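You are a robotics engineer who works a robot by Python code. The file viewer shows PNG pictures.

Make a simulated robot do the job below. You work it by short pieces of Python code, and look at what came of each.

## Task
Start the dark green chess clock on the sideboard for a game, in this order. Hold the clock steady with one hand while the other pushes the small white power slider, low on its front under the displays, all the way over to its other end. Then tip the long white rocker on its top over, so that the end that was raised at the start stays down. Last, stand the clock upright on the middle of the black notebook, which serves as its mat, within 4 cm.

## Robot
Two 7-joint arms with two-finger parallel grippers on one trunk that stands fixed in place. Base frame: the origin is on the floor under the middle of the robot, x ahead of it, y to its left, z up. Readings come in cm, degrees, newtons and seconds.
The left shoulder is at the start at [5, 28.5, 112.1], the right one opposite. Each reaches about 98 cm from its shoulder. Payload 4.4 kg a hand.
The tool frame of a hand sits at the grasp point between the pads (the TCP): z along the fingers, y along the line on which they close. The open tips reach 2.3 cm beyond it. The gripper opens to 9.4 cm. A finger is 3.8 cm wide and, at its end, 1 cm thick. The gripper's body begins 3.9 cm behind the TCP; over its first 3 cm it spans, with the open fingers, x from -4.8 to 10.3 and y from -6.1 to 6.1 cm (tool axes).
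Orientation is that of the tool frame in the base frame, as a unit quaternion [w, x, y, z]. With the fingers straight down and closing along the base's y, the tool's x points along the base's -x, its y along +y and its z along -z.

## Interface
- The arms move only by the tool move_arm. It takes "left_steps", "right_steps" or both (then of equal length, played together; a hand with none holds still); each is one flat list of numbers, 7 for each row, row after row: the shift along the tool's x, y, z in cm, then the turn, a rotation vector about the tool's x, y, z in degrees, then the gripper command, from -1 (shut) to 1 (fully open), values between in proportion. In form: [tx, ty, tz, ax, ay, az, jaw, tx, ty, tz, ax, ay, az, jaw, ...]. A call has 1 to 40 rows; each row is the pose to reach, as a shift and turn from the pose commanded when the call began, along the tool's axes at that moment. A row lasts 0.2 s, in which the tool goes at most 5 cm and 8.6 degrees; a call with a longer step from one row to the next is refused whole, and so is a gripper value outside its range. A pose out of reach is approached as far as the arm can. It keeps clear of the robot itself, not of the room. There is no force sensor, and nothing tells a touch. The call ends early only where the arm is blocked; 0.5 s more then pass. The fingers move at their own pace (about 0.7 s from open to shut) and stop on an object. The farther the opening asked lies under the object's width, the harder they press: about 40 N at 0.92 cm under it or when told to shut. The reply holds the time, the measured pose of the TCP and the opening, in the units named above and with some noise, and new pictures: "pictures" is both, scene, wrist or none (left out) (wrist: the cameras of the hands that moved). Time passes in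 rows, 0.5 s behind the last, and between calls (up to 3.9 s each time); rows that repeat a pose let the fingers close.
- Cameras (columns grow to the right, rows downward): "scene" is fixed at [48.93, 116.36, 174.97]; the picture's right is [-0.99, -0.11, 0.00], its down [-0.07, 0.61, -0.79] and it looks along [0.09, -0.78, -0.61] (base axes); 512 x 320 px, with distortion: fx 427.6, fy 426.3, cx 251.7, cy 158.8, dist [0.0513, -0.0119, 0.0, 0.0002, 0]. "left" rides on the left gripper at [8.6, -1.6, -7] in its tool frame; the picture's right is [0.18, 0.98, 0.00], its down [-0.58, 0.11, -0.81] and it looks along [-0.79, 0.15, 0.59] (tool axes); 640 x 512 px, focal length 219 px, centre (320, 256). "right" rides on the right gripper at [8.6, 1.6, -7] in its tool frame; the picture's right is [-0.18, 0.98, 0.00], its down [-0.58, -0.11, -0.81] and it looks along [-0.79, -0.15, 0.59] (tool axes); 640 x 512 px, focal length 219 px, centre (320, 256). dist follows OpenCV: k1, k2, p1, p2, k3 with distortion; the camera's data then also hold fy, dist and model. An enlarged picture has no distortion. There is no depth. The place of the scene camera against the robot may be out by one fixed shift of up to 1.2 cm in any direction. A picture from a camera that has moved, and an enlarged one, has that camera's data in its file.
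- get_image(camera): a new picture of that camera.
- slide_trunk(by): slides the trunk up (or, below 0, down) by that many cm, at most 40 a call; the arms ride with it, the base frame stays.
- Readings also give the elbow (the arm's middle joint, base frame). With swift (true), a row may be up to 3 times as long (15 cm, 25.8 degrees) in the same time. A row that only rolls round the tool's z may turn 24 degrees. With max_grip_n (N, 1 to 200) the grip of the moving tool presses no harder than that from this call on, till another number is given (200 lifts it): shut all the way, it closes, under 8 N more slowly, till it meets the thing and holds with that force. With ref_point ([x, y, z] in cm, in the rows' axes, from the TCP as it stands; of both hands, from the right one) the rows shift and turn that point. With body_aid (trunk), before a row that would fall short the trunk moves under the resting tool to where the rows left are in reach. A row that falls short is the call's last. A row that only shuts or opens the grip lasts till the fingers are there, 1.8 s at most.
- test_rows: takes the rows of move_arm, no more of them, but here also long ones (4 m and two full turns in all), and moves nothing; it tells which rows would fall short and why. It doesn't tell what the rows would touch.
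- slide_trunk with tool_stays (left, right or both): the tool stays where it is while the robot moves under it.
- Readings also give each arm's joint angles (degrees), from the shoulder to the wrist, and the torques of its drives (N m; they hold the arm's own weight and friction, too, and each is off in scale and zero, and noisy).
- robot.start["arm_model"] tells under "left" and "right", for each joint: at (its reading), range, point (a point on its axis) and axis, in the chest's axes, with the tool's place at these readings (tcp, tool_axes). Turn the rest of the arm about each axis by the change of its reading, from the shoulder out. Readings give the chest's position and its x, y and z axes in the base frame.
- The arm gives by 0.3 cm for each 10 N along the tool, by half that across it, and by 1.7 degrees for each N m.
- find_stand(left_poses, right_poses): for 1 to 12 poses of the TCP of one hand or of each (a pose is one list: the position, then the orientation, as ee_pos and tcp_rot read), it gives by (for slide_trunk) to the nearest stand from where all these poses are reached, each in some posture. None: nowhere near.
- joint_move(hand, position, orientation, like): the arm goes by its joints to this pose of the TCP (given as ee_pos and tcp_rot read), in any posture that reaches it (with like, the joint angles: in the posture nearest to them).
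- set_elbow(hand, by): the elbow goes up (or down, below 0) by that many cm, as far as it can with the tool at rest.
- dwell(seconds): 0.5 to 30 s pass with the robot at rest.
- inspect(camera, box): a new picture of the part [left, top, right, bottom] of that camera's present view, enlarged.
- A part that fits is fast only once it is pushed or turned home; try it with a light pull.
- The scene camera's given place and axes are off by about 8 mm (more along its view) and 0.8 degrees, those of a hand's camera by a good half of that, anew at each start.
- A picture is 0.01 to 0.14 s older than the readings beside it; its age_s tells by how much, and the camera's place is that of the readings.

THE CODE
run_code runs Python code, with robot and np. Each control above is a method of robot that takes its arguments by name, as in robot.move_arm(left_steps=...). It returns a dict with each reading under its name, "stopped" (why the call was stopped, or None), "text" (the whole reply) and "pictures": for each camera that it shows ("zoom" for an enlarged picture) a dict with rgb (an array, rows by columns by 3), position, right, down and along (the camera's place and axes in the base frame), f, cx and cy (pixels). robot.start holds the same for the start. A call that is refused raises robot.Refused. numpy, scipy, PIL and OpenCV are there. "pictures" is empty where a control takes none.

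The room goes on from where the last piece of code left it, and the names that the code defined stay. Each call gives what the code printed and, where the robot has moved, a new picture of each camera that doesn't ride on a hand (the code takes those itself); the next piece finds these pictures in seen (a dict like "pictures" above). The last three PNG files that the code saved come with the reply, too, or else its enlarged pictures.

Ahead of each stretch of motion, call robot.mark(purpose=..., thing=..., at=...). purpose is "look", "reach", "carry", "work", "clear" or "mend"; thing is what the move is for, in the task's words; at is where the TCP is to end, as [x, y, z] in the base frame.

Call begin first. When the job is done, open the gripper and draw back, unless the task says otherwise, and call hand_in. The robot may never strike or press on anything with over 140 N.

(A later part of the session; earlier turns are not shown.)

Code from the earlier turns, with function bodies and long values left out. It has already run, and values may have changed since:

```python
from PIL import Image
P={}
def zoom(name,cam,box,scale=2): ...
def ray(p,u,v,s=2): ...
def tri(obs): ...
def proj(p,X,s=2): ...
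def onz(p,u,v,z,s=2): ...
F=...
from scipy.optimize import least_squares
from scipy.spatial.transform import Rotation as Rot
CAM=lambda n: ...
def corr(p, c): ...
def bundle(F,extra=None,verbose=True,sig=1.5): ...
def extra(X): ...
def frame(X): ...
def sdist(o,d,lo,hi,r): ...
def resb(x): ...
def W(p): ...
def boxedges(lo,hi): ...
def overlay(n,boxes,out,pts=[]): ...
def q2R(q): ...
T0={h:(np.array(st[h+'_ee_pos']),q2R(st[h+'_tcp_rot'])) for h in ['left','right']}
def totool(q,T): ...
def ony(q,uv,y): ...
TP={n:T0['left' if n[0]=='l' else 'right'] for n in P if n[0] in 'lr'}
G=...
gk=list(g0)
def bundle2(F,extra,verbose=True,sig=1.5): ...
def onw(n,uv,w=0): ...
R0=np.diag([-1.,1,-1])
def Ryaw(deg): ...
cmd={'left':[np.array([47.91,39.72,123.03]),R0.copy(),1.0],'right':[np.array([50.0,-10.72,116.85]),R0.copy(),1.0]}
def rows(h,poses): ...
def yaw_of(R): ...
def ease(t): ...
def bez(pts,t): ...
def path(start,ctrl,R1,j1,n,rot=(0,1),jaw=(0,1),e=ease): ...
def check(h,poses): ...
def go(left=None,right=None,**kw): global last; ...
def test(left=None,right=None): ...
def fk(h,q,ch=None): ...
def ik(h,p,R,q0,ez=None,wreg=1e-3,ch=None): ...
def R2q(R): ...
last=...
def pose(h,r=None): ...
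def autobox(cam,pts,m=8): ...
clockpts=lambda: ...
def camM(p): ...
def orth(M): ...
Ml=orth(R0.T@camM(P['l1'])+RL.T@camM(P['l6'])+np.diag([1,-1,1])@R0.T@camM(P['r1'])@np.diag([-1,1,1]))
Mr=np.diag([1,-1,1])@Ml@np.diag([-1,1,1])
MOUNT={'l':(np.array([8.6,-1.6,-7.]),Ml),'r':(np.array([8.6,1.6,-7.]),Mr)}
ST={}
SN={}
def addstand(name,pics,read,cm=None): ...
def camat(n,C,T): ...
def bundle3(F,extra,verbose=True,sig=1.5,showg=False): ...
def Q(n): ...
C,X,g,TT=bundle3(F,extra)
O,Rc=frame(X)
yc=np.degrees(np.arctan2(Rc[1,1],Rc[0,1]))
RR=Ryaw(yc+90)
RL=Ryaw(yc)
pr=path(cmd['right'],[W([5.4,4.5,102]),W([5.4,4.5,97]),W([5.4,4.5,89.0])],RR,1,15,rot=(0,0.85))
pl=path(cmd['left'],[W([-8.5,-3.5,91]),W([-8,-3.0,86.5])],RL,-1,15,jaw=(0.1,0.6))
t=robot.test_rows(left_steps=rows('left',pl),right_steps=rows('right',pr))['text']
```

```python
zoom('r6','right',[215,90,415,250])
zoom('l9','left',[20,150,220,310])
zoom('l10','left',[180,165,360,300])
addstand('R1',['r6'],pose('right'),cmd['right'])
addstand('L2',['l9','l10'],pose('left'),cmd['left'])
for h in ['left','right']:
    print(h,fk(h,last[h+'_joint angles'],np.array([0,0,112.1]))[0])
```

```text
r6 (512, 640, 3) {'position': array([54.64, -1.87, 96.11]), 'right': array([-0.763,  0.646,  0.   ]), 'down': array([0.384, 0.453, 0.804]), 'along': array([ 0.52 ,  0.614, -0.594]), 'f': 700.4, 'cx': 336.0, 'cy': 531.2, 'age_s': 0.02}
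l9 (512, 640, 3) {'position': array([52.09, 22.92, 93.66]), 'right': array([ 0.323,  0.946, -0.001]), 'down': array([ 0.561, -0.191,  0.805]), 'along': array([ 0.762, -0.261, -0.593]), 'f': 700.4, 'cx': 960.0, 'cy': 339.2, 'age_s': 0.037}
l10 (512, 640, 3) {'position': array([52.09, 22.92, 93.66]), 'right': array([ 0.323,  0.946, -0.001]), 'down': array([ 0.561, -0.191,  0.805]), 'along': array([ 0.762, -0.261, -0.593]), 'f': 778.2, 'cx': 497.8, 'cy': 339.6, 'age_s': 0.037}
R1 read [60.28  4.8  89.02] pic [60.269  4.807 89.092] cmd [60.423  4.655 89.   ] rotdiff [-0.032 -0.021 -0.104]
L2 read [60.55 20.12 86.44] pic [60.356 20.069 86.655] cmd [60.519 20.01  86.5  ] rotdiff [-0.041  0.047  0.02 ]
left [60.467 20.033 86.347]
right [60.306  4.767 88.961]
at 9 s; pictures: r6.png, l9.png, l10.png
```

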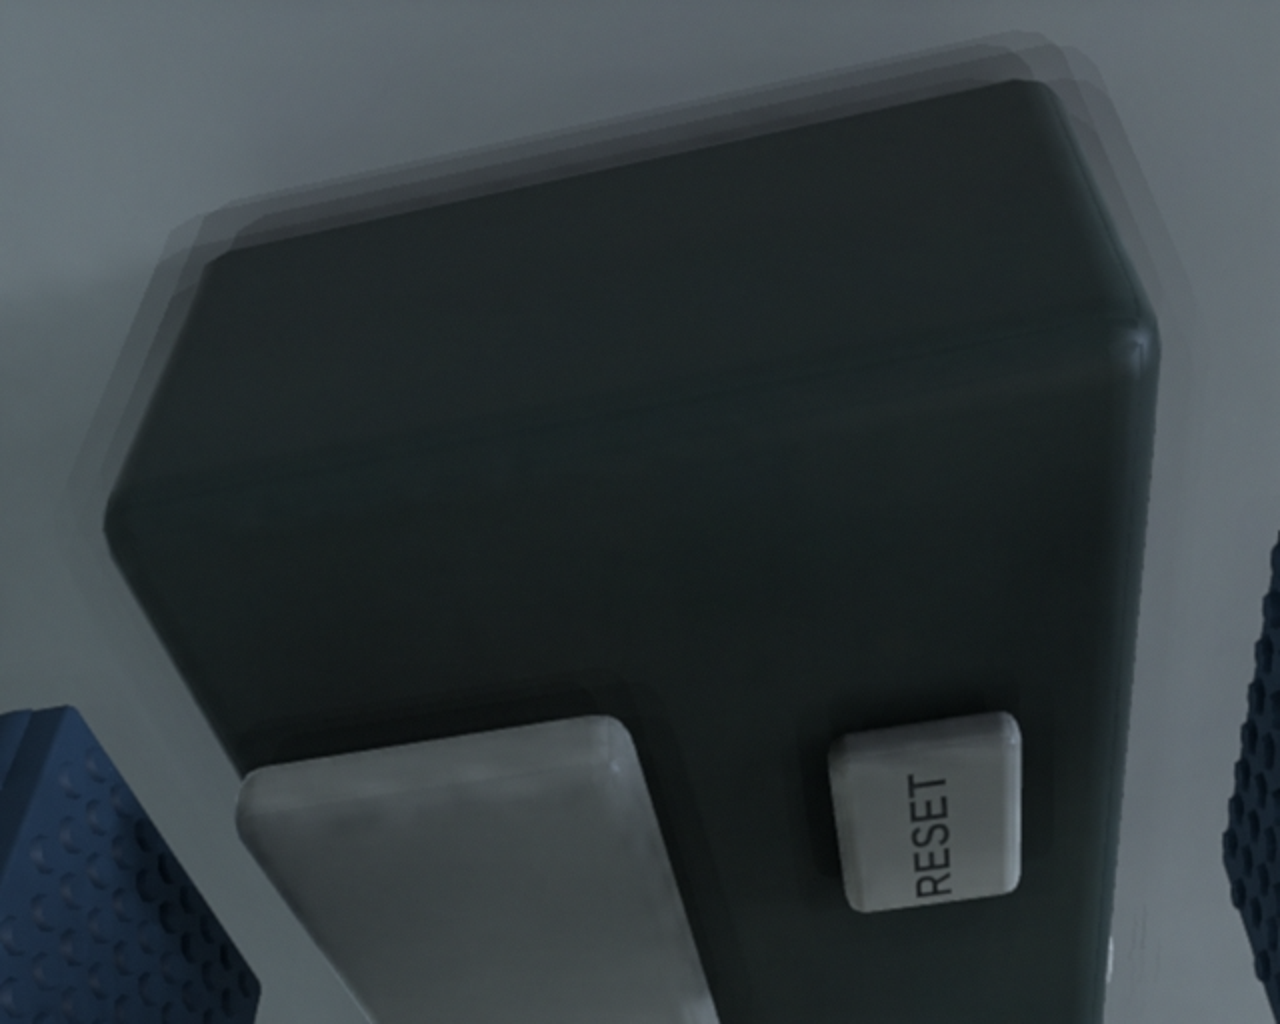

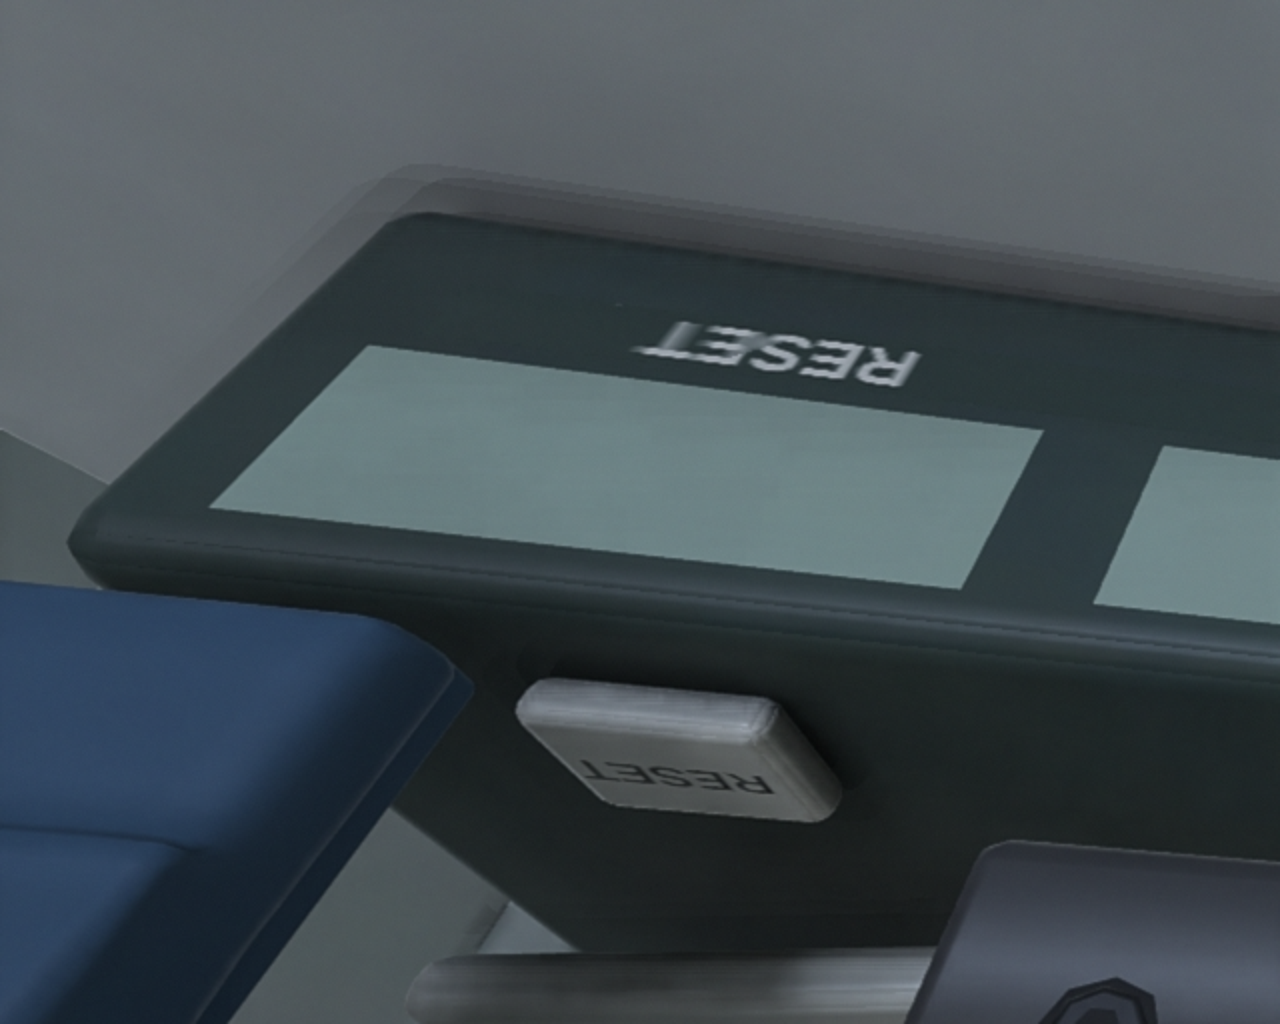

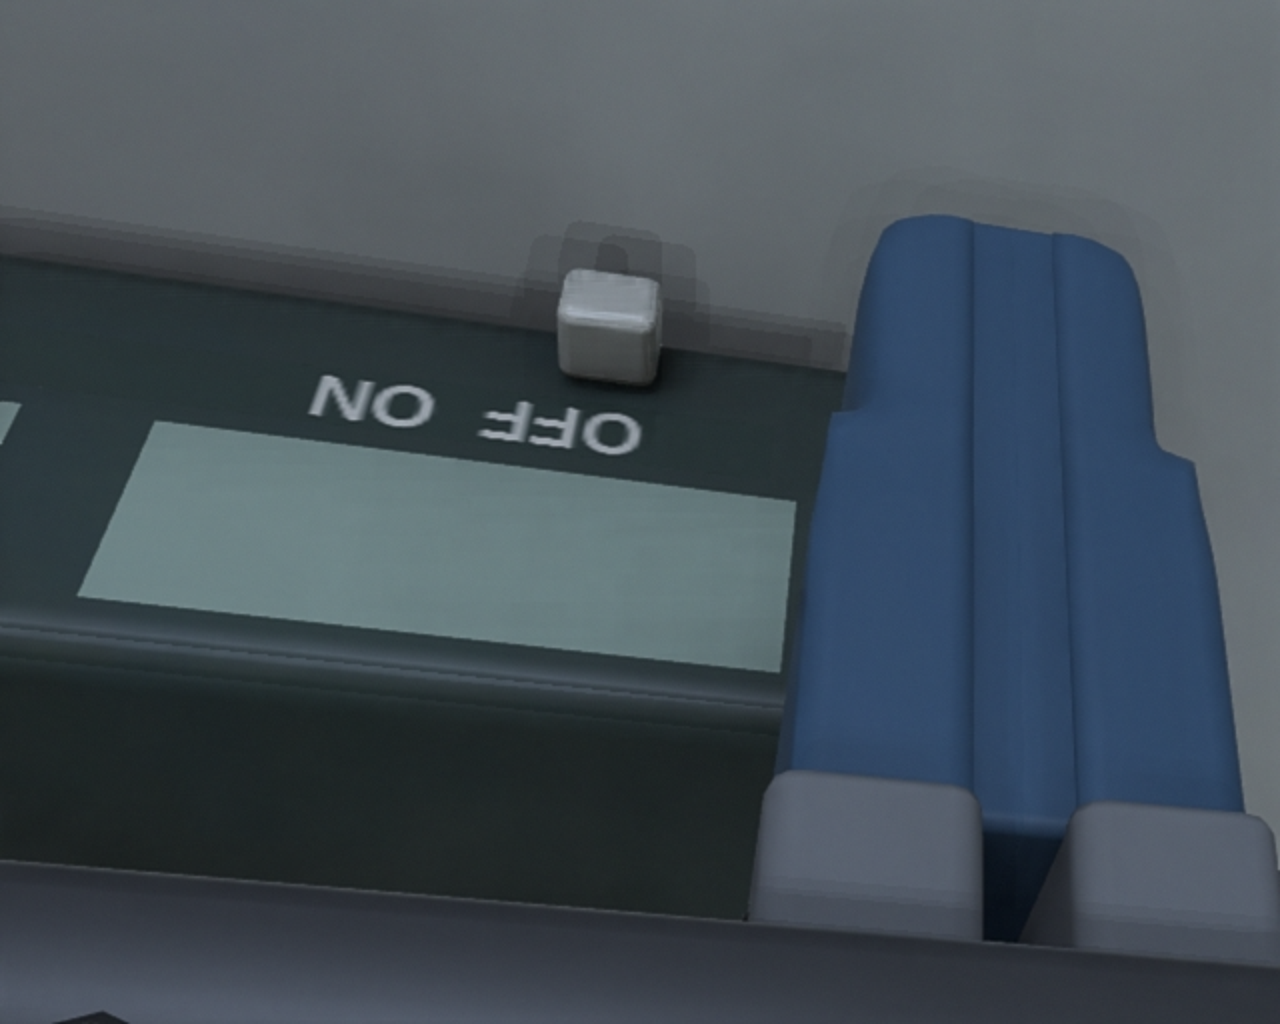

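```python
from scipy.ndimage import map_coordinates, gaussian_filter
ST['R1']=(np.array([60.29,4.785,89.02]),ST['R1'][1]); ST['L2']=(np.array([60.48,20.06,86.48]),ST['L2'][1])
for k,uv in dict(B_ob=(368,345),B_ot=(207,507),B_ib=(1044,430),B_it=(962,589),A_ib=(1163,445),A_it=(1093,604)).items():F[k]['l9']=uv
for k,uv in dict(A_ib=(154,421),A_it=(77,596),A_ob=(796,501),A_ot=(780,672)).items():F[k]['l10']=uv
for n in ST: TT.setdefault(n,ST[n])
def snap(n,uv,nrm,half=10):
    im=gaussian_filter(np.array(Image.open(n+'.png').convert('L'),float),1.0)
    nrm=np.array(nrm,float);nrm/=np.linalg.norm(nrm);tg=np.array([-nrm[1],nrm[0]]);s=np.arange(-half,half+.01,.25)
    prof=np.mean([map_coordinates(im,[uv[1]+s*nrm[1]+k*tg[1],uv[0]+s*nrm[0]+k*tg[0]],order=1) for k in range(-6,7)],0)
    gr=np.abs(np.gradient(prof));i=np.argmax(gr);m=gr>0.6*gr[i];m&=np.abs(s-s[i])<3
    return np.array(uv)+nrm*np.sum(s[m]*gr[m])/np.sum(gr[m])
# edges: (axis, sides of the other two axes) with rough picture segments
SE=[('r6',0,(0,1),(1155,400),(1112,900)),('r6',0,(1,1),(125,580),(230,750)),('r6',1,(1,0),(260,244),(980,88)),
    ('r6',2,(1,0),(1068,125),(1140,285)),('r6',2,(1,1),(195,290),(125,460)),
    ('l9',0,(0,0),(470,215),(1250,324)),('l9',2,(1,0),(365,245),(120,475)),('l9',1,(1,1),(405,818),(560,937)),
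    ('l10',0,(0,0),(30,259),(500,325)),
    ('l6',0,(0,0),(400,193),(1000,301)),('l6',2,(1,0),(330,208),(205,318)),('l6',1,(1,1),(200,375),(385,630)),
    ('l8',0,(0,0),(30,343),(560,438)),
    ('l1',1,(1,1),(176,185),(174,490)),('l1',2,(1,0),(205,140),(290,99)),('l1',0,(0,0),(350,106),(880,464)),('l1',1,(0,0),(1058,650),(1000,780)),
    ('r1',1,(1,0),(335,135),(115,530)),('r1',2,(1,1),(100,612),(125,670)),('r1',0,(1,1),(165,712),(240,740)),('r1',1,(0,1),(920,757),(1115,550)),('r1',0,(0,0),(425,116),(780,292)),
    ('s1',2,(0,1),(248,370),(252,450)),('s1',1,(0,0),(280,482),(450,567)),('s1',0,(0,0),(600,474),(750,338)),('s1',2,(1,0),(770,300),(772,215)),('s1',1,(1,1),(745,183),(655,141))]
EP=[]
for n,ax,sd,a,b in SE:
    a=np.array(a,float);b=np.array(b,float);d=b-a
    for t in [0,.33,.67,1]:
        EP.append((n,ax,sd,snap(n,a+d*t,[-d[1],d[0]],7)))
SM=[('l3',(748,93),-1,4.7),('l4',(563,222),1,4.7),('r3',(672,134),-1,4.7),('r4',(378,77),1,4.7),('l8',(440,657),-1,4.7),('l7',(362,564),1,4.7),('l10',(972,222),-1,0),('l10',(1054,235),1,0)]
def bundle4(F,EP,verbose=True,sig=1.5):
    keys=[k for k in F if k[:2] not in('A_','B_') and not k.startswith(('rock','slider','reset'))];ng=3*len(gk);sk=list(ST);ns=6*len(sk)
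    # clock: x,y,yaw,ztable,halflen,depth,height,r, display ui,uo,zb,zt, front offset; seam xyz
    c0=[O[0],O[1],yc,80.3,7.95,8.95,5.25,0.45,0.6,6.8,82.8,84.9,0.02, 1.8,0.33,2.25]
    x0=np.r_[C.ravel(),np.concatenate([g[k] for k in gk]),np.zeros(ns),c0,np.concatenate([X[k] for k in keys])]
    names=sorted({n for k in F for n in F[k]}|{a[0] for a in G}|{e[0] for e in EP}|{a[0] for a in SM})
    pri=np.r_[[.7,.7,.9,.5,.5,.5],[.3,.3,.3,.35,.35,.35]*2];i0=18+ng+ns
    def unpack(x):
        Cc=x[:18].reshape(3,6);gg=dict(zip(gk,x[18:18+ng].reshape(-1,3)));D=x[18+ng:i0].reshape(-1,6)
        T={k:(ST[k][0]+d[:3],Rot.from_rotvec(np.radians(d[3:])).as_matrix()@ST[k][1]) for k,d in zip(sk,D)}
        return Cc,gg,D,T,x[i0:i0+16],dict(zip(keys,x[i0+16:].reshape(-1,3)))
    def res(x,show=False):
        Cc,gg,D,T,c,XX=unpack(x)
        Qs={n:camat(n,Cc,T.get(SN.get(n))) for n in names}
        Oo=np.array([c[0],c[1],0]);Rr=Rot.from_euler('z',c[2]-90,degrees=True).as_matrix()
        r=[x[:18]/pri,(D/[.04,.04,.04,.1,.1,.1]).ravel()]
        for k in F:
            if k[:2] in('A_','B_'):
                pt=Oo+Rr@np.array([(-1 if k[0]=='A' else 1)*(c[8] if k[2]=='i' else c[9]),0,c[10] if k[3]=='b' else c[11]])
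            elif k in XX: pt=XX[k]
            else: continue
            es={n:proj(Qs[n],pt)-uv for n,uv in F[k].items()}
            for n in es:r.append(es[n]/(sig*P[n].get('w',1)))
            if show:print(k,{n:np.round(e).astype(int).tolist() for n,e in es.items()})
        lo=np.array([-c[4],c[12],c[3]])+c[7];hi=np.array([c[4],c[12]+c[5],c[3]+c[6]])-c[7];ee=[]
        for n,ax,sd,uv in EP:
            o,d=ray(Qs[n],*uv);o=Rr.T@(o-Oo);d=Rr.T@d;oth=[i for i in range(3) if i!=ax]
            cc=np.array([(lo,hi)[s_][i] for s_,i in zip(sd,oth)]);o2=o[oth];d2=d[oth];nn=np.array([-d2[1],d2[0]])/np.linalg.norm(d2)
            if nn@(np.array(sd)*2-1)<0:nn=-nn
            dist=(o2-cc)@nn-c[7];rng=(cc-o2)@d2/(d2@d2)*(Rr@d@Qs[n]['along'])
            ee.append(dist/rng*Qs[n]['f']*2)
        r.append(np.array(ee)/2.5)
        if show:
            for i in range(0,len(EP),4):print(EP[i][:3],np.round(ee[i:i+4],1))
        for n,uv,k,sg in G:
            p,R=T[SN[n]];e=proj(Qs[n],p+R@(gg[k]*[1,sg,1]))-uv
            r.append(e/(1.5 if k in('s1','s2','rc') else 4))
        for n,uv,sg,hw in SM:
            p,R=T[SN[n]];e=proj(Qs[n],p+R@np.array([c[13],sg*(c[14]+hw),c[15]]))-uv;r.append(e/3*(1 if n!='l8' else .5))
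            if show:print('seam',n,np.round(e,1))
        r.append([(gg['tn'][0]+gg['tf'][0])/0.03,(gg['tn'][1]-gg['tf'][1])/0.03,(gg['bn'][1]-gg['tn'][1])/0.03,(gg['tn'][2]-gg['tf'][2])/0.03,(gg['tn'][2]-2.25)/0.1,(gg['s1'][0]-gg['s2'][0])/0.01,(gg['s1'][2]-gg['s2'][2])/0.01,(gg['tn'][0]-gg['bn'][0])/0.05,(c[13]-gg['tn'][0])/0.05,(c[12]-0.03)/0.03])
        z=np.array([XX[k][2] for k in keys]);r.append((z-z.mean())/0.04)
        return np.concatenate(r)
    s=least_squares(res,x0,loss='soft_l1',f_scale=2,x_scale='jac')
    Cc,gg,D,T,c,XX=unpack(s.x);sd=np.sqrt(np.diag(np.linalg.inv(s.jac.T@s.jac)))
    if verbose:
        res(s.x,True);print(np.round(Cc,2),s.cost);print(gg);print(dict(zip(sk,np.round(D,2).tolist())));print('clock',c,'\nsd',sd[i0:i0+16]);print(XX)
    return Cc,XX,gg,T,c
C,XX,g,TT,ck=bundle4(F,EP);X.update(XX)
O=np.array([ck[0],ck[1],0]);yc=ck[2];Rc=Rot.from_euler('z',yc-90,degrees=True).as_matrix()
for k in ['R1','L2']:print(k,Rc.T@(TT[k][0]-O),yaw_of(TT[k][1])-yc,TT[k][1][:,2])
```

```text
A_ot {'s1': [1, -1], 'l1': [-1, 0], 'r1': [0, 0], 'l6': [-1, 1], 'l10': [1, 0]}
A_ob {'s1': [0, 0], 'l1': [-1, -1], 'l6': [1, 0], 'l10': [1, 1]}
A_it {'s1': [0, 0], 'l1': [0, 0], 'r1': [2, 4], 'l6': [1, -1], 'l9': [0, -1], 'l10': [0, -1]}
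A_ib {'s1': [0, 2], 'l1': [0, 0], 'r1': [-4, -4], 'l6': [0, -1], 'l9': [0, 1], 'l10': [0, 0]}
B_it {'s1': [1, 0], 'l1': [0, 0], 'r1': [3, 2], 'l6': [-1, 0], 'l9': [-1, 0]}
B_ib {'s1': [-1, 1], 'l1': [0, 0], 'r1': [-3, -4], 'l6': [0, 0], 'l9': [0, 1]}
B_ot {'s1': [0, 0], 'l1': [1, 0], 'r1': [0, 0], 'l6': [0, -2], 'l9': [1, -1]}
B_ob {'s1': [0, -1], 'l1': [0, 1], 'r1': [-2, 0], 'l6': [1, 0], 'l9': [-1, 0]}
nb_nr {'s2': [1, 0], 'l2': [0, -1], 'r2': [0, 1], 'l7': [2, 1]}
nb_fr {'s2': [0, -1], 'l2': [1, 0], 'r2': [0, 1]}
nb_nl {'s2': [-2, 0], 'l2': [-1, 0], 'l7': [0, -2]}
nb_fl {'l2': [0, 1], 'r2': [1, 0], 'l7': [-1, 1]}
N_top {'s2': [-1, 1], 'l2': [-1, 0], 'r2': [1, 0], 'l7': [-1, -1]}
N_bot {'s2': [2, 1], 'l2': [1, -1], 'r2': [-2, 1], 'l7': [2, 0]}
('r6', 0, (0, 1)) [-0.4  0.5 -0.2 -0.3]
('r6', 0, (1, 1)) [ 0.3  0.1  0.1 -0.4]
('r6', 1, (1, 0)) [0.3 0.1 0.2 0.8]
('r6', 2, (1, 0)) [-1.2 -0.6 -0.5  1.8]
('r6', 2, (1, 1)) [-1.  -1.1 -0.2  0.1]
('l9', 0, (0, 0)) [ 0.2 -0.1 -0.3  0.1]
('l9', 2, (1, 0)) [-0.  -0.1 -0.   0.1]
('l9', 1, (1, 1)) [ 0.2  0.1 -0.1  0.3]
('l10', 0, (0, 0)) [-0.1 -0.7 -0.2 -0.5]
('l6', 0, (0, 0)) [1.  1.  0.9 0.9]
('l6', 2, (1, 0)) [0.3 0.3 0.5 0.5]
('l6', 1, (1, 1)) [-0.  -0.1 -0.6 -0.5]
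('l8', 0, (0, 0)) [-0.6 -0.8  0.2  0.1]
('l1', 1, (1, 1)) [0.6 0.4 0.3 0.3]
('l1', 2, (1, 0)) [0.3 0.4 0.3 0.3]
('l1', 0, (0, 0)) [0.4 0.7 0.7 0.7]
('l1', 1, (0, 0)) [-0.5 -0.3 -0.5 -0.9]
('r1', 1, (1, 0)) [0.  0.1 0.5 0.4]
('r1', 2, (1, 1)) [-0.   0.   0.4  0.5]
('r1', 0, (1, 1)) [0.7 0.5 0.3 0.3]
('r1', 1, (0, 1)) [-0.6 -0.4 -0.1 -0. ]
('r1', 0, (0, 0)) [ 2.2 -2.4 -3.  -2.3]
('s1', 2, (0, 1)) [0.4 0.2 0.1 0.2]
('s1', 1, (0, 0)) [-0.6 -0.6 -0.9 -0.4]
('s1', 0, (0, 0)) [0.3 0.4 0.2 0.3]
('s1', 2, (1, 0)) [ 0.3 -0.3 -0.3 -0.3]
('s1', 1, (1, 1)) [-0.1 -0.1 -0.2 -0.2]
seam l3 [1.8 0.2]
seam l4 [-0.6 -0.7]
seam r3 [-0.4  2.2]
seam r4 [-1.9 -1.3]
seam l8 [-1.4 -0.1]
seam l7 [-0.8  1.8]
seam l10 [-1.3 -0.3]
seam l10 [1.7 0.1]
[[-0.29  1.13 -0.7  -0.88 -0.02  0.02]
 [ 0.1  -0.03 -0.24  0.14  0.51  0.09]
 [-0.07  0.15  0.39  0.14 -0.08  0.38]] 50.1009522494152
{'s1': array([ 2.616,  3.865, -4.756]), 's2': array([ 2.616,  2.118, -4.753]), 'rc': array([ 2.566,  4.611, -5.754]), 'tn': array([1.845, 4.705, 2.244]), 'tf': array([-1.832,  4.705,  2.255]), 'bn': array([ 1.854,  4.699, -2.84 ])}
{'L0': [0.0, -0.03, -0.02, -0.05, 0.04, -0.01], 'R0': [-0.02, -0.01, 0.01, 0.06, 0.01, -0.03], 'L1': [-0.0, 0.04, -0.02, 0.05, -0.03, 0.08], 'R1': [0.01, -0.02, 0.01, -0.01, 0.01, -0.02], 'L2': [0.01, 0.01, 0.02, 0.04, -0.04, -0.02]}
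clock [ 59.257  11.567 -29.61   80.214   7.993   8.934   5.165   0.512   0.592   6.788  82.614  84.795   0.052   1.911   0.312   2.155] 
sd [0.039 0.027 0.087 0.108 0.024 0.043 0.044 0.071 0.005 0.011 0.104 0.104 0.021 0.041 0.016 0.102]
{'nb_nr': array([73.023, 26.915, 81.089]), 'nb_fr': array([87.768, 28.217, 81.091]), 'nb_nl': array([71.124, 47.657, 81.101]), 'nb_fl': array([85.89 , 49.044, 81.075]), 'N_top': array([76.509, 42.896, 81.095]), 'N_bot': array([76.569, 41.758, 81.127])}
R1 [ 5.396  4.264 89.033] 90.055154610005 [-0.002 -0.001 -1.   ]
L2 [-8.005 -3.134 86.499] 0.052247970011734424 [ 0.  0. -1.]
at 9 s; pictures: none, as the robot has not moved
```

```python
sil={'l10':[(558,330),(560,360),(580,378),(630,385),(660,350),(661,300),(640,276),(595,270),(563,287)],
'l8':[(622,400),(628,465),(660,494),(730,504),(763,460),(763,400),(730,356),(670,347),(630,368)],
's1':[(537,520),(547,505),(567,505),(577,520),(569,534),(548,536)],
'r1':[(915,310),(965,295),(975,335),(925,354)]}
def sdist(o,d,lo,hi,r):
    cen=(lo+hi)/2;t0=(cen-o)@d;t=t0+np.linspace(-1.5,1.5,601);pts=o+t[:,None]*d
    q=np.abs(pts-cen)-((hi-lo)/2-r)
    return (np.linalg.norm(np.maximum(q,0),axis=-1)+np.minimum(q.max(-1),0)-r).min()
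s=least_squares(lambda x:resb(np.r_[x,0.12]),[-5.1,-1,80.7,-4.25,0,81.5],loss='soft_l1',f_scale=0.03,diff_step=1e-4)
print('slider',s.x,np.round(s.fun,2))
def tri2(obs):
    A=np.zeros((3,3));b=np.zeros(3)
    for n,uv in obs.items():
        o,d=ray(Q(n),*uv);M=np.eye(3)-np.outer(d,d);A+=M;b+=M@o
    return Rc.T@(np.linalg.solve(A,b)-O)
for k in F:
    if k.startswith(('rock','reset')):print(k,tri2(F[k]))
for n in ['l10','l8','s1']:overlay(n,[(s.x[:3],s.x[3:])],'o_'+n+'.png')
```

```text
slider [-5.176 -0.989 80.581 -4.207 -0.066 81.374] [ 0.01 -0.    0.    0.    0.01 -0.01  0.   -0.    0.01 -0.01  0.01  0.03  0.02 -0.01  0.01  0.   -0.01 -0.01 -0.   -0.02 -0.04 -0.    0.01 -0.01  0.01  0.01
  0.   -0.02]
rock_hi_f [ 6.462  4.667 87.423]
rock_hi_b [ 6.472  7.821 87.48 ]
rock_lo_f [-6.459  4.627 86.216]
rock_lo_b [-6.504  7.764 86.214]
reset [ 3.489  2.11  85.932]
at 9 s; pictures: o_l10.png, o_l8.png, o_s1.png
```

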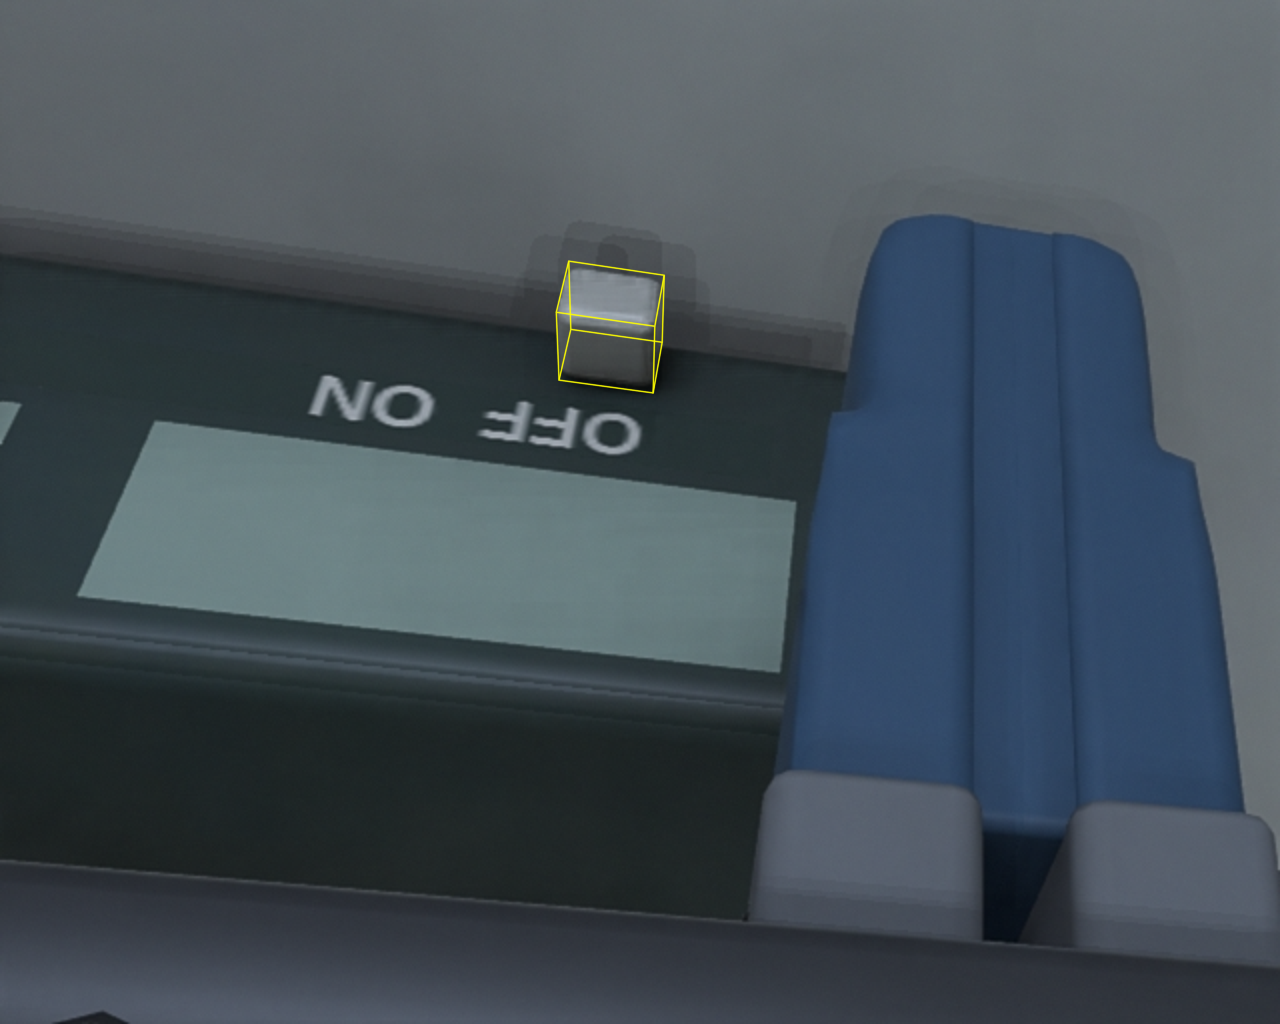

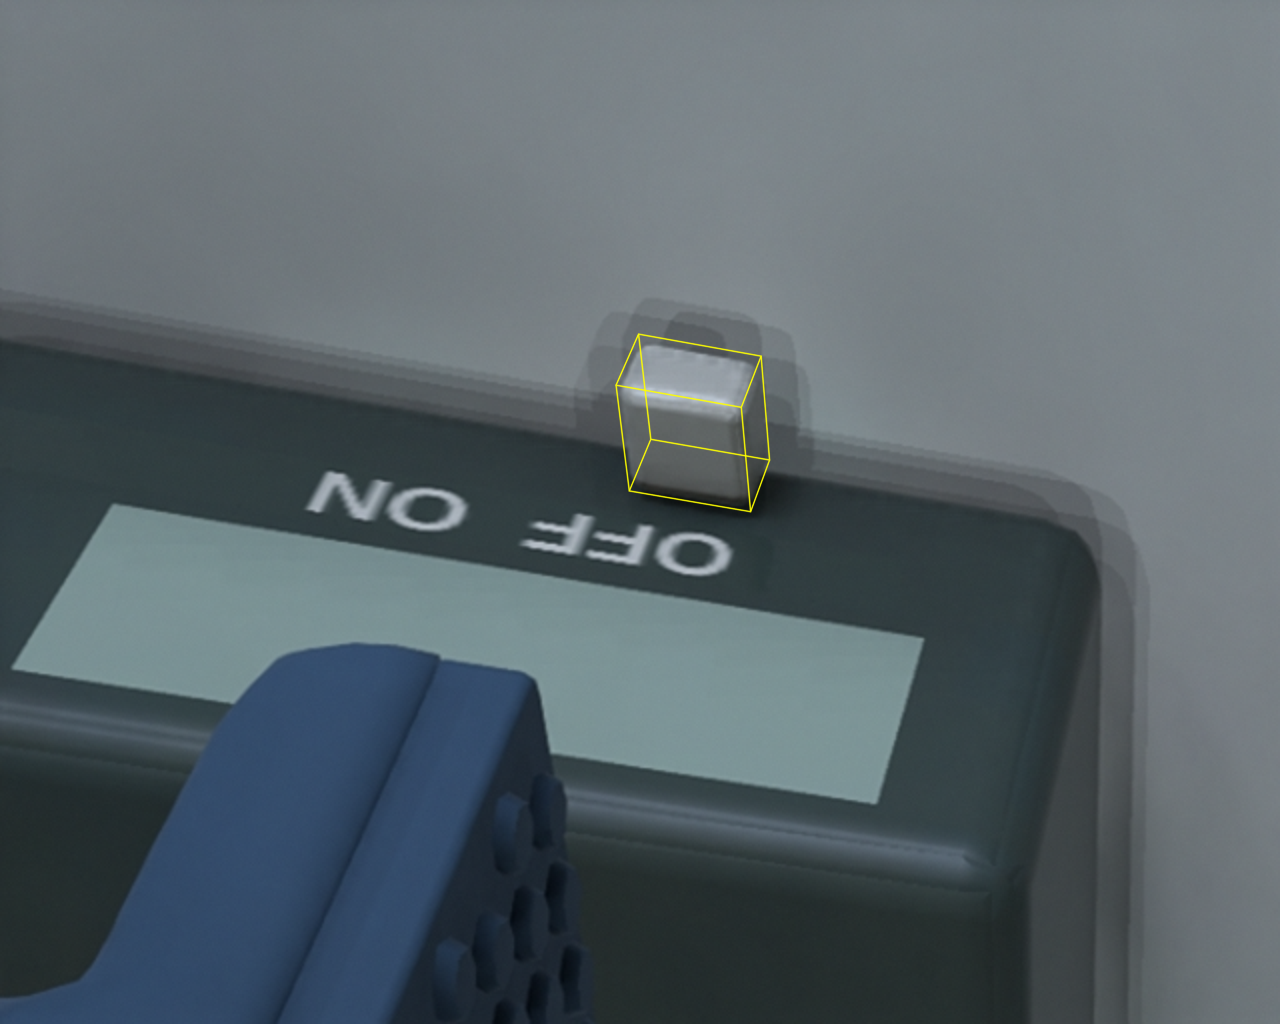

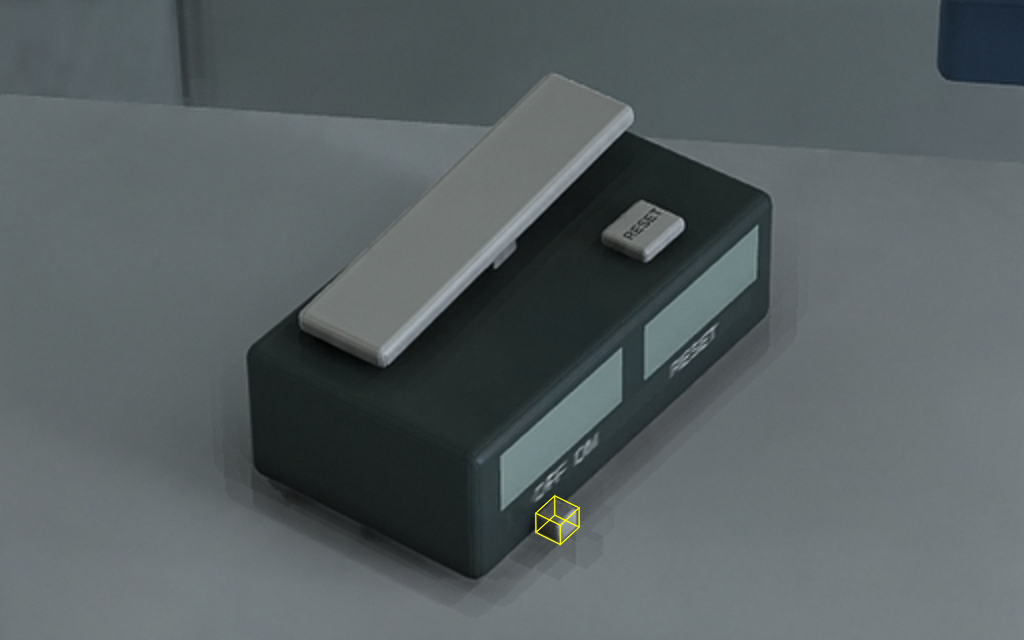

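```python
cmd['right']=[TT['R1'][0].copy(),cmd['right'][1],1.0]
cmd['left']=[TT['L2'][0].copy(),cmd['left'][1],-1.0]
RR=cmd['right'][1];RL=cmd['left'][1]
robot.mark(purpose='reach',thing='dark green chess clock',at=[float(v) for v in W([5.4,4.51,84.5])])
pr=[(W([5.4,w_,z_]),RR,1) for w_,z_ in [(4.44,88.7),(4.51,88.1),(4.51,87.5),(4.51,87.1)]]
r=go(None,pr)
pc=Rc.T@(pose('right')[0]-O)
if r['stopped'] is None and abs(pc[1]-4.52)<0.15 and pc[2]<87.25:
    pr=path(cmd['right'],[W([5.4,4.51,84.5])],RR,1,5)
    pr+=[(pr[-1][0],RR,1)]+[(pr[-1][0],RR,-1)]*3
    pl=path(cmd['left'],[W([-7.4,-2.4,84.3]),W([-7.0,-2.22,82.85])],RL,-1,9)
    r=go(pl,pr)
zoom('r7','right',[150,90,520,330]);zoom('l11','left',[180,165,380,320])
```

```text
stopped: None t 10.4
left [60.54 20.12 86.46] err [ 0.05  0.05 -0.04] roterr [ 0.11 -0.03  0.05] clk [-8.07 -3.11 86.46] w 0.0 
   q [83.8, 38.7, -94.8, 97.8, 84.0, -82.2, 30.2] tau [27.47, 1.57, 8.94, 0.31, -0.16, -0.02, -0.26] elbow [38.71, 53.27, 108.57]
right [60.63  4.48 87.06] err [ 0.12 -0.16 -0.04] roterr [-0.06  0.1   0.11] clk [ 5.48  4.7  87.06] w 9.4 
   q [83.1, 8.5, -93.0, 80.2, -96.0, 85.0, -168.2] tau [30.07, -1.09, 14.11, 1.56, 0.2, -0.26, -0.11] elbow [46.66, -32.62, 106.85]
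chest [0.0, -0.05, 112.12]
r7 (512, 640, 3) {'position': array([55.01, -2.  , 94.14]), 'right': array([-0.763,  0.646,  0.001]), 'down': array([0.385, 0.453, 0.804]), 'along': array([ 0.519,  0.614, -0.595]), 'f': 378.6, 'cx': 294.1, 'cy': 335.6, 'age_s': 0.038}
l11 (512, 640, 3) {'position': array([52.09, 22.91, 93.68]), 'right': array([ 0.323,  0.946, -0.001]), 'down': array([ 0.561, -0.191,  0.805]), 'along': array([ 0.762, -0.261, -0.593]), 'f': 700.4, 'cx': 448.0, 'cy': 299.2, 'age_s': 0.022}
at 10 s; pictures: scene, r7.png, l11.png
```

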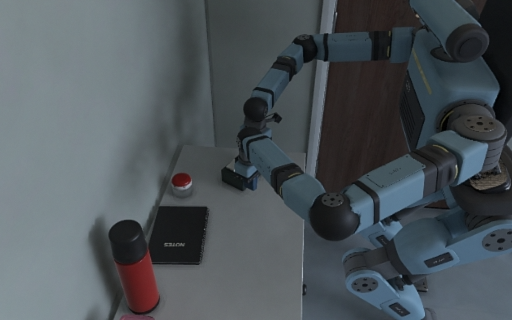

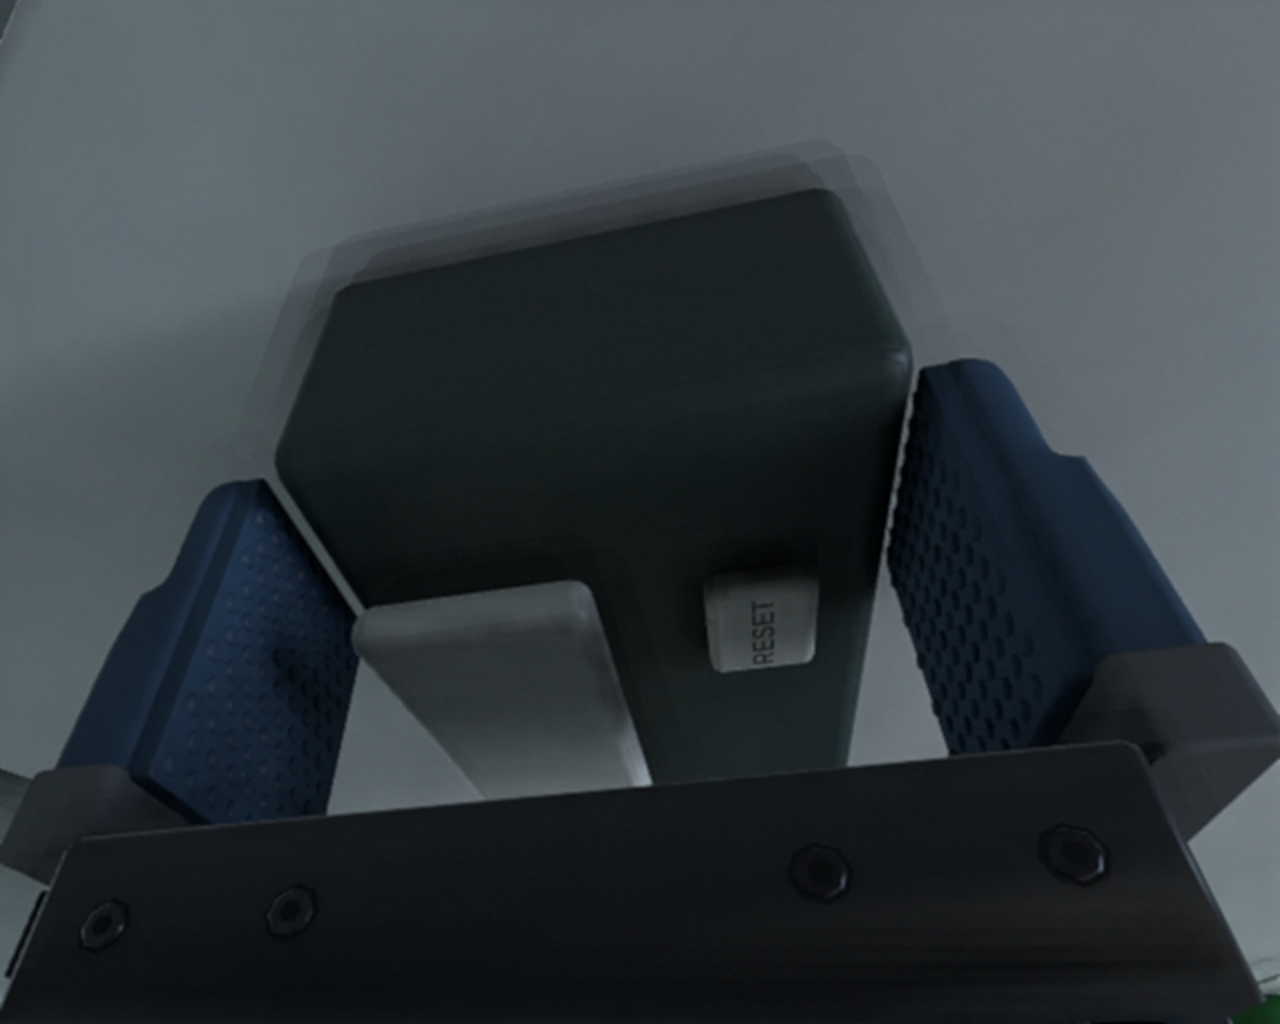

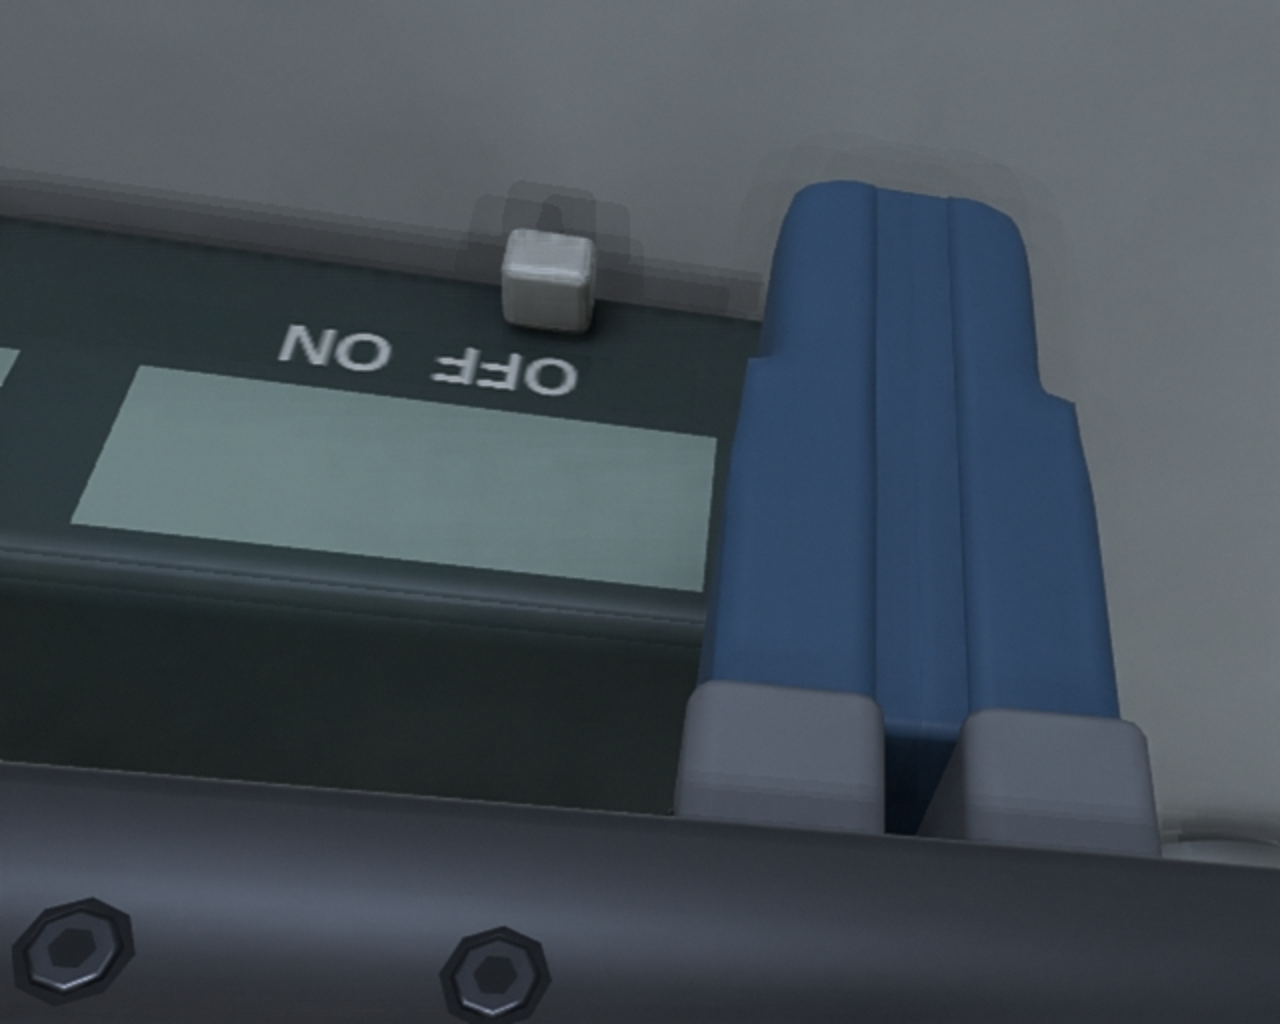

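```python
def edgepts(SE,half=5):
    out=[]
    for n,ax,sd,a,b in SE:
        a=np.array(a,float);b=np.array(b,float);d=b-a
        for t in [0,.33,.67,1]: out.append((n,ax,sd,snap(n,a+d*t,[-d[1],d[0]],half)))
    return out
def clock_in(n,T,EPs=[],pts={},free=(0,1,2,3),prior=(1,1,1,2)):
    # shift (u,w,z) and yaw of the clock against the model, with the tool at T
    q=camat(n,C,T);c=ck
    lo=np.array([-c[4],c[12],c[3]])+c[7];hi=np.array([c[4],c[12]+c[5],c[3]+c[6]])-c[7]
    def res(x):
        Rr=Rot.from_euler('z',x[3],degrees=True).as_matrix()@Rc;cen=np.array([0,4.52,0]);Oo=O+Rc@(cen+x[:3])-Rr@cen;r=[]
        for _,ax,sd,uv in EPs:
            o,d=ray(q,*uv);o=Rr.T@(o-Oo);d=Rr.T@d;oth=[i for i in range(3) if i!=ax]
            cc=np.array([(lo,hi)[s_][i] for s_,i in zip(sd,oth)]);o2=o[oth];d2=d[oth];nn=np.array([-d2[1],d2[0]])/np.linalg.norm(d2)
            if nn@(np.array(sd)*2-1)<0:nn=-nn
            r.append(((o2-cc)@nn-c[7])/0.02)
        for k,uv in pts.items():
            pt=Oo+Rr@np.array([(-1 if k[0]=='A' else 1)*(c[8] if k[2]=='i' else c[9]),0,c[10] if k[3]=='b' else c[11]])
            r+=list((proj(q,pt)-uv)/1.5)
        return np.r_[r,x/np.array(prior)]
    s=least_squares(res,np.zeros(4),loss='soft_l1')
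    print('clock shift u,w,z,yaw',s.x,'res',np.round(s.fun[:-4],1))
    return s.x
E7=edgepts([('r7',1,(1,0),(370,281),(800,192)),('r7',2,(1,0),(845,212),(900,325)),('r7',2,(1,1),(328,315),(288,425)),('r7',0,(0,1),(868,620),(850,745)),('r7',0,(1,1),(285,490),(345,582))],4)
x=clock_in('r7',pose('right'),E7)
print('tool in clock frame',Rc.T@(pose('right')[0]-O)-x[:3], 'fk',Rc.T@(fk('right',last['right_joint angles'],np.array([0,0,112.12]))[0]-O))
```

```text
clock shift u,w,z,yaw [-0.001  0.077 -0.021  0.029] res [ 0.2  0.2  0.2  0.7  0.3 -0.   0.1  0.5 -0.8 -0.8 -0.5 -0.5 -0.2 -0.2 -0.3 -0.4  0.5  0.5  0.3  0.3]
tool in clock frame [ 5.484  4.619 87.081] fk [ 5.442  4.629 87.028]
at 10 s; pictures: none, as the robot has not moved
```

```python
pr=path(cmd['right'],[W([5.38,4.44,84.52])],RR,1,5)
pr+=[(pr[-1][0],RR,1)]+[(pr[-1][0],RR,-1)]*3
pl=path(cmd['left'],[W([-7.4,-2.5,84.3]),W([-7.0,-2.3,82.85])],RL,-1,9)
r=go(pl,pr)
zoom('r8','right',[150,90,520,330]);zoom('l12','left',[180,165,380,320])
```

```text
stopped: None t 12.7
left [60.82 18.75 82.77] err [ 0.1  -0.04 -0.08] roterr [ 0.11 -0.03  0.05] clk [-7.02 -2.19 82.77] w 0.0 
   q [82.2, 36.4, -97.0, 95.6, 82.5, -79.2, 30.8] tau [26.94, 1.54, 8.83, 0.3, -0.24, 0.05, -0.32] elbow [39.56, 51.7, 106.86]
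right [60.63  4.66 84.55] err [ 0.17 -0.04  0.03] roterr [-0.06  0.1   0.11] clk [ 5.33  4.61 84.55] w 8.94 
   q [81.6, 8.1, -94.1, 79.2, -97.2, 83.5, -168.6] tau [30.52, -2.28, 13.81, 1.55, 0.56, 0.12, -0.09] elbow [46.24, -32.3, 105.41]
chest [-0.02, -0.11, 111.94]
r8 (512, 640, 3) {'position': array([54.98, -1.99, 91.56]), 'right': array([-0.763,  0.646,  0.002]), 'down': array([0.386, 0.455, 0.803]), 'along': array([ 0.518,  0.614, -0.596]), 'f': 378.6, 'cx': 294.1, 'cy': 335.6, 'age_s': 0.024}
l12 (512, 640, 3) {'position': array([52.53, 21.58, 89.87]), 'right': array([0.322, 0.947, 0.001]), 'down': array([ 0.56 , -0.192,  0.806]), 'along': array([ 0.763, -0.259, -0.592]), 'f': 700.4, 'cx': 448.0, 'cy': 299.2, 'age_s': 0.041}
at 13 s; pictures: scene, r8.png, l12.png
```

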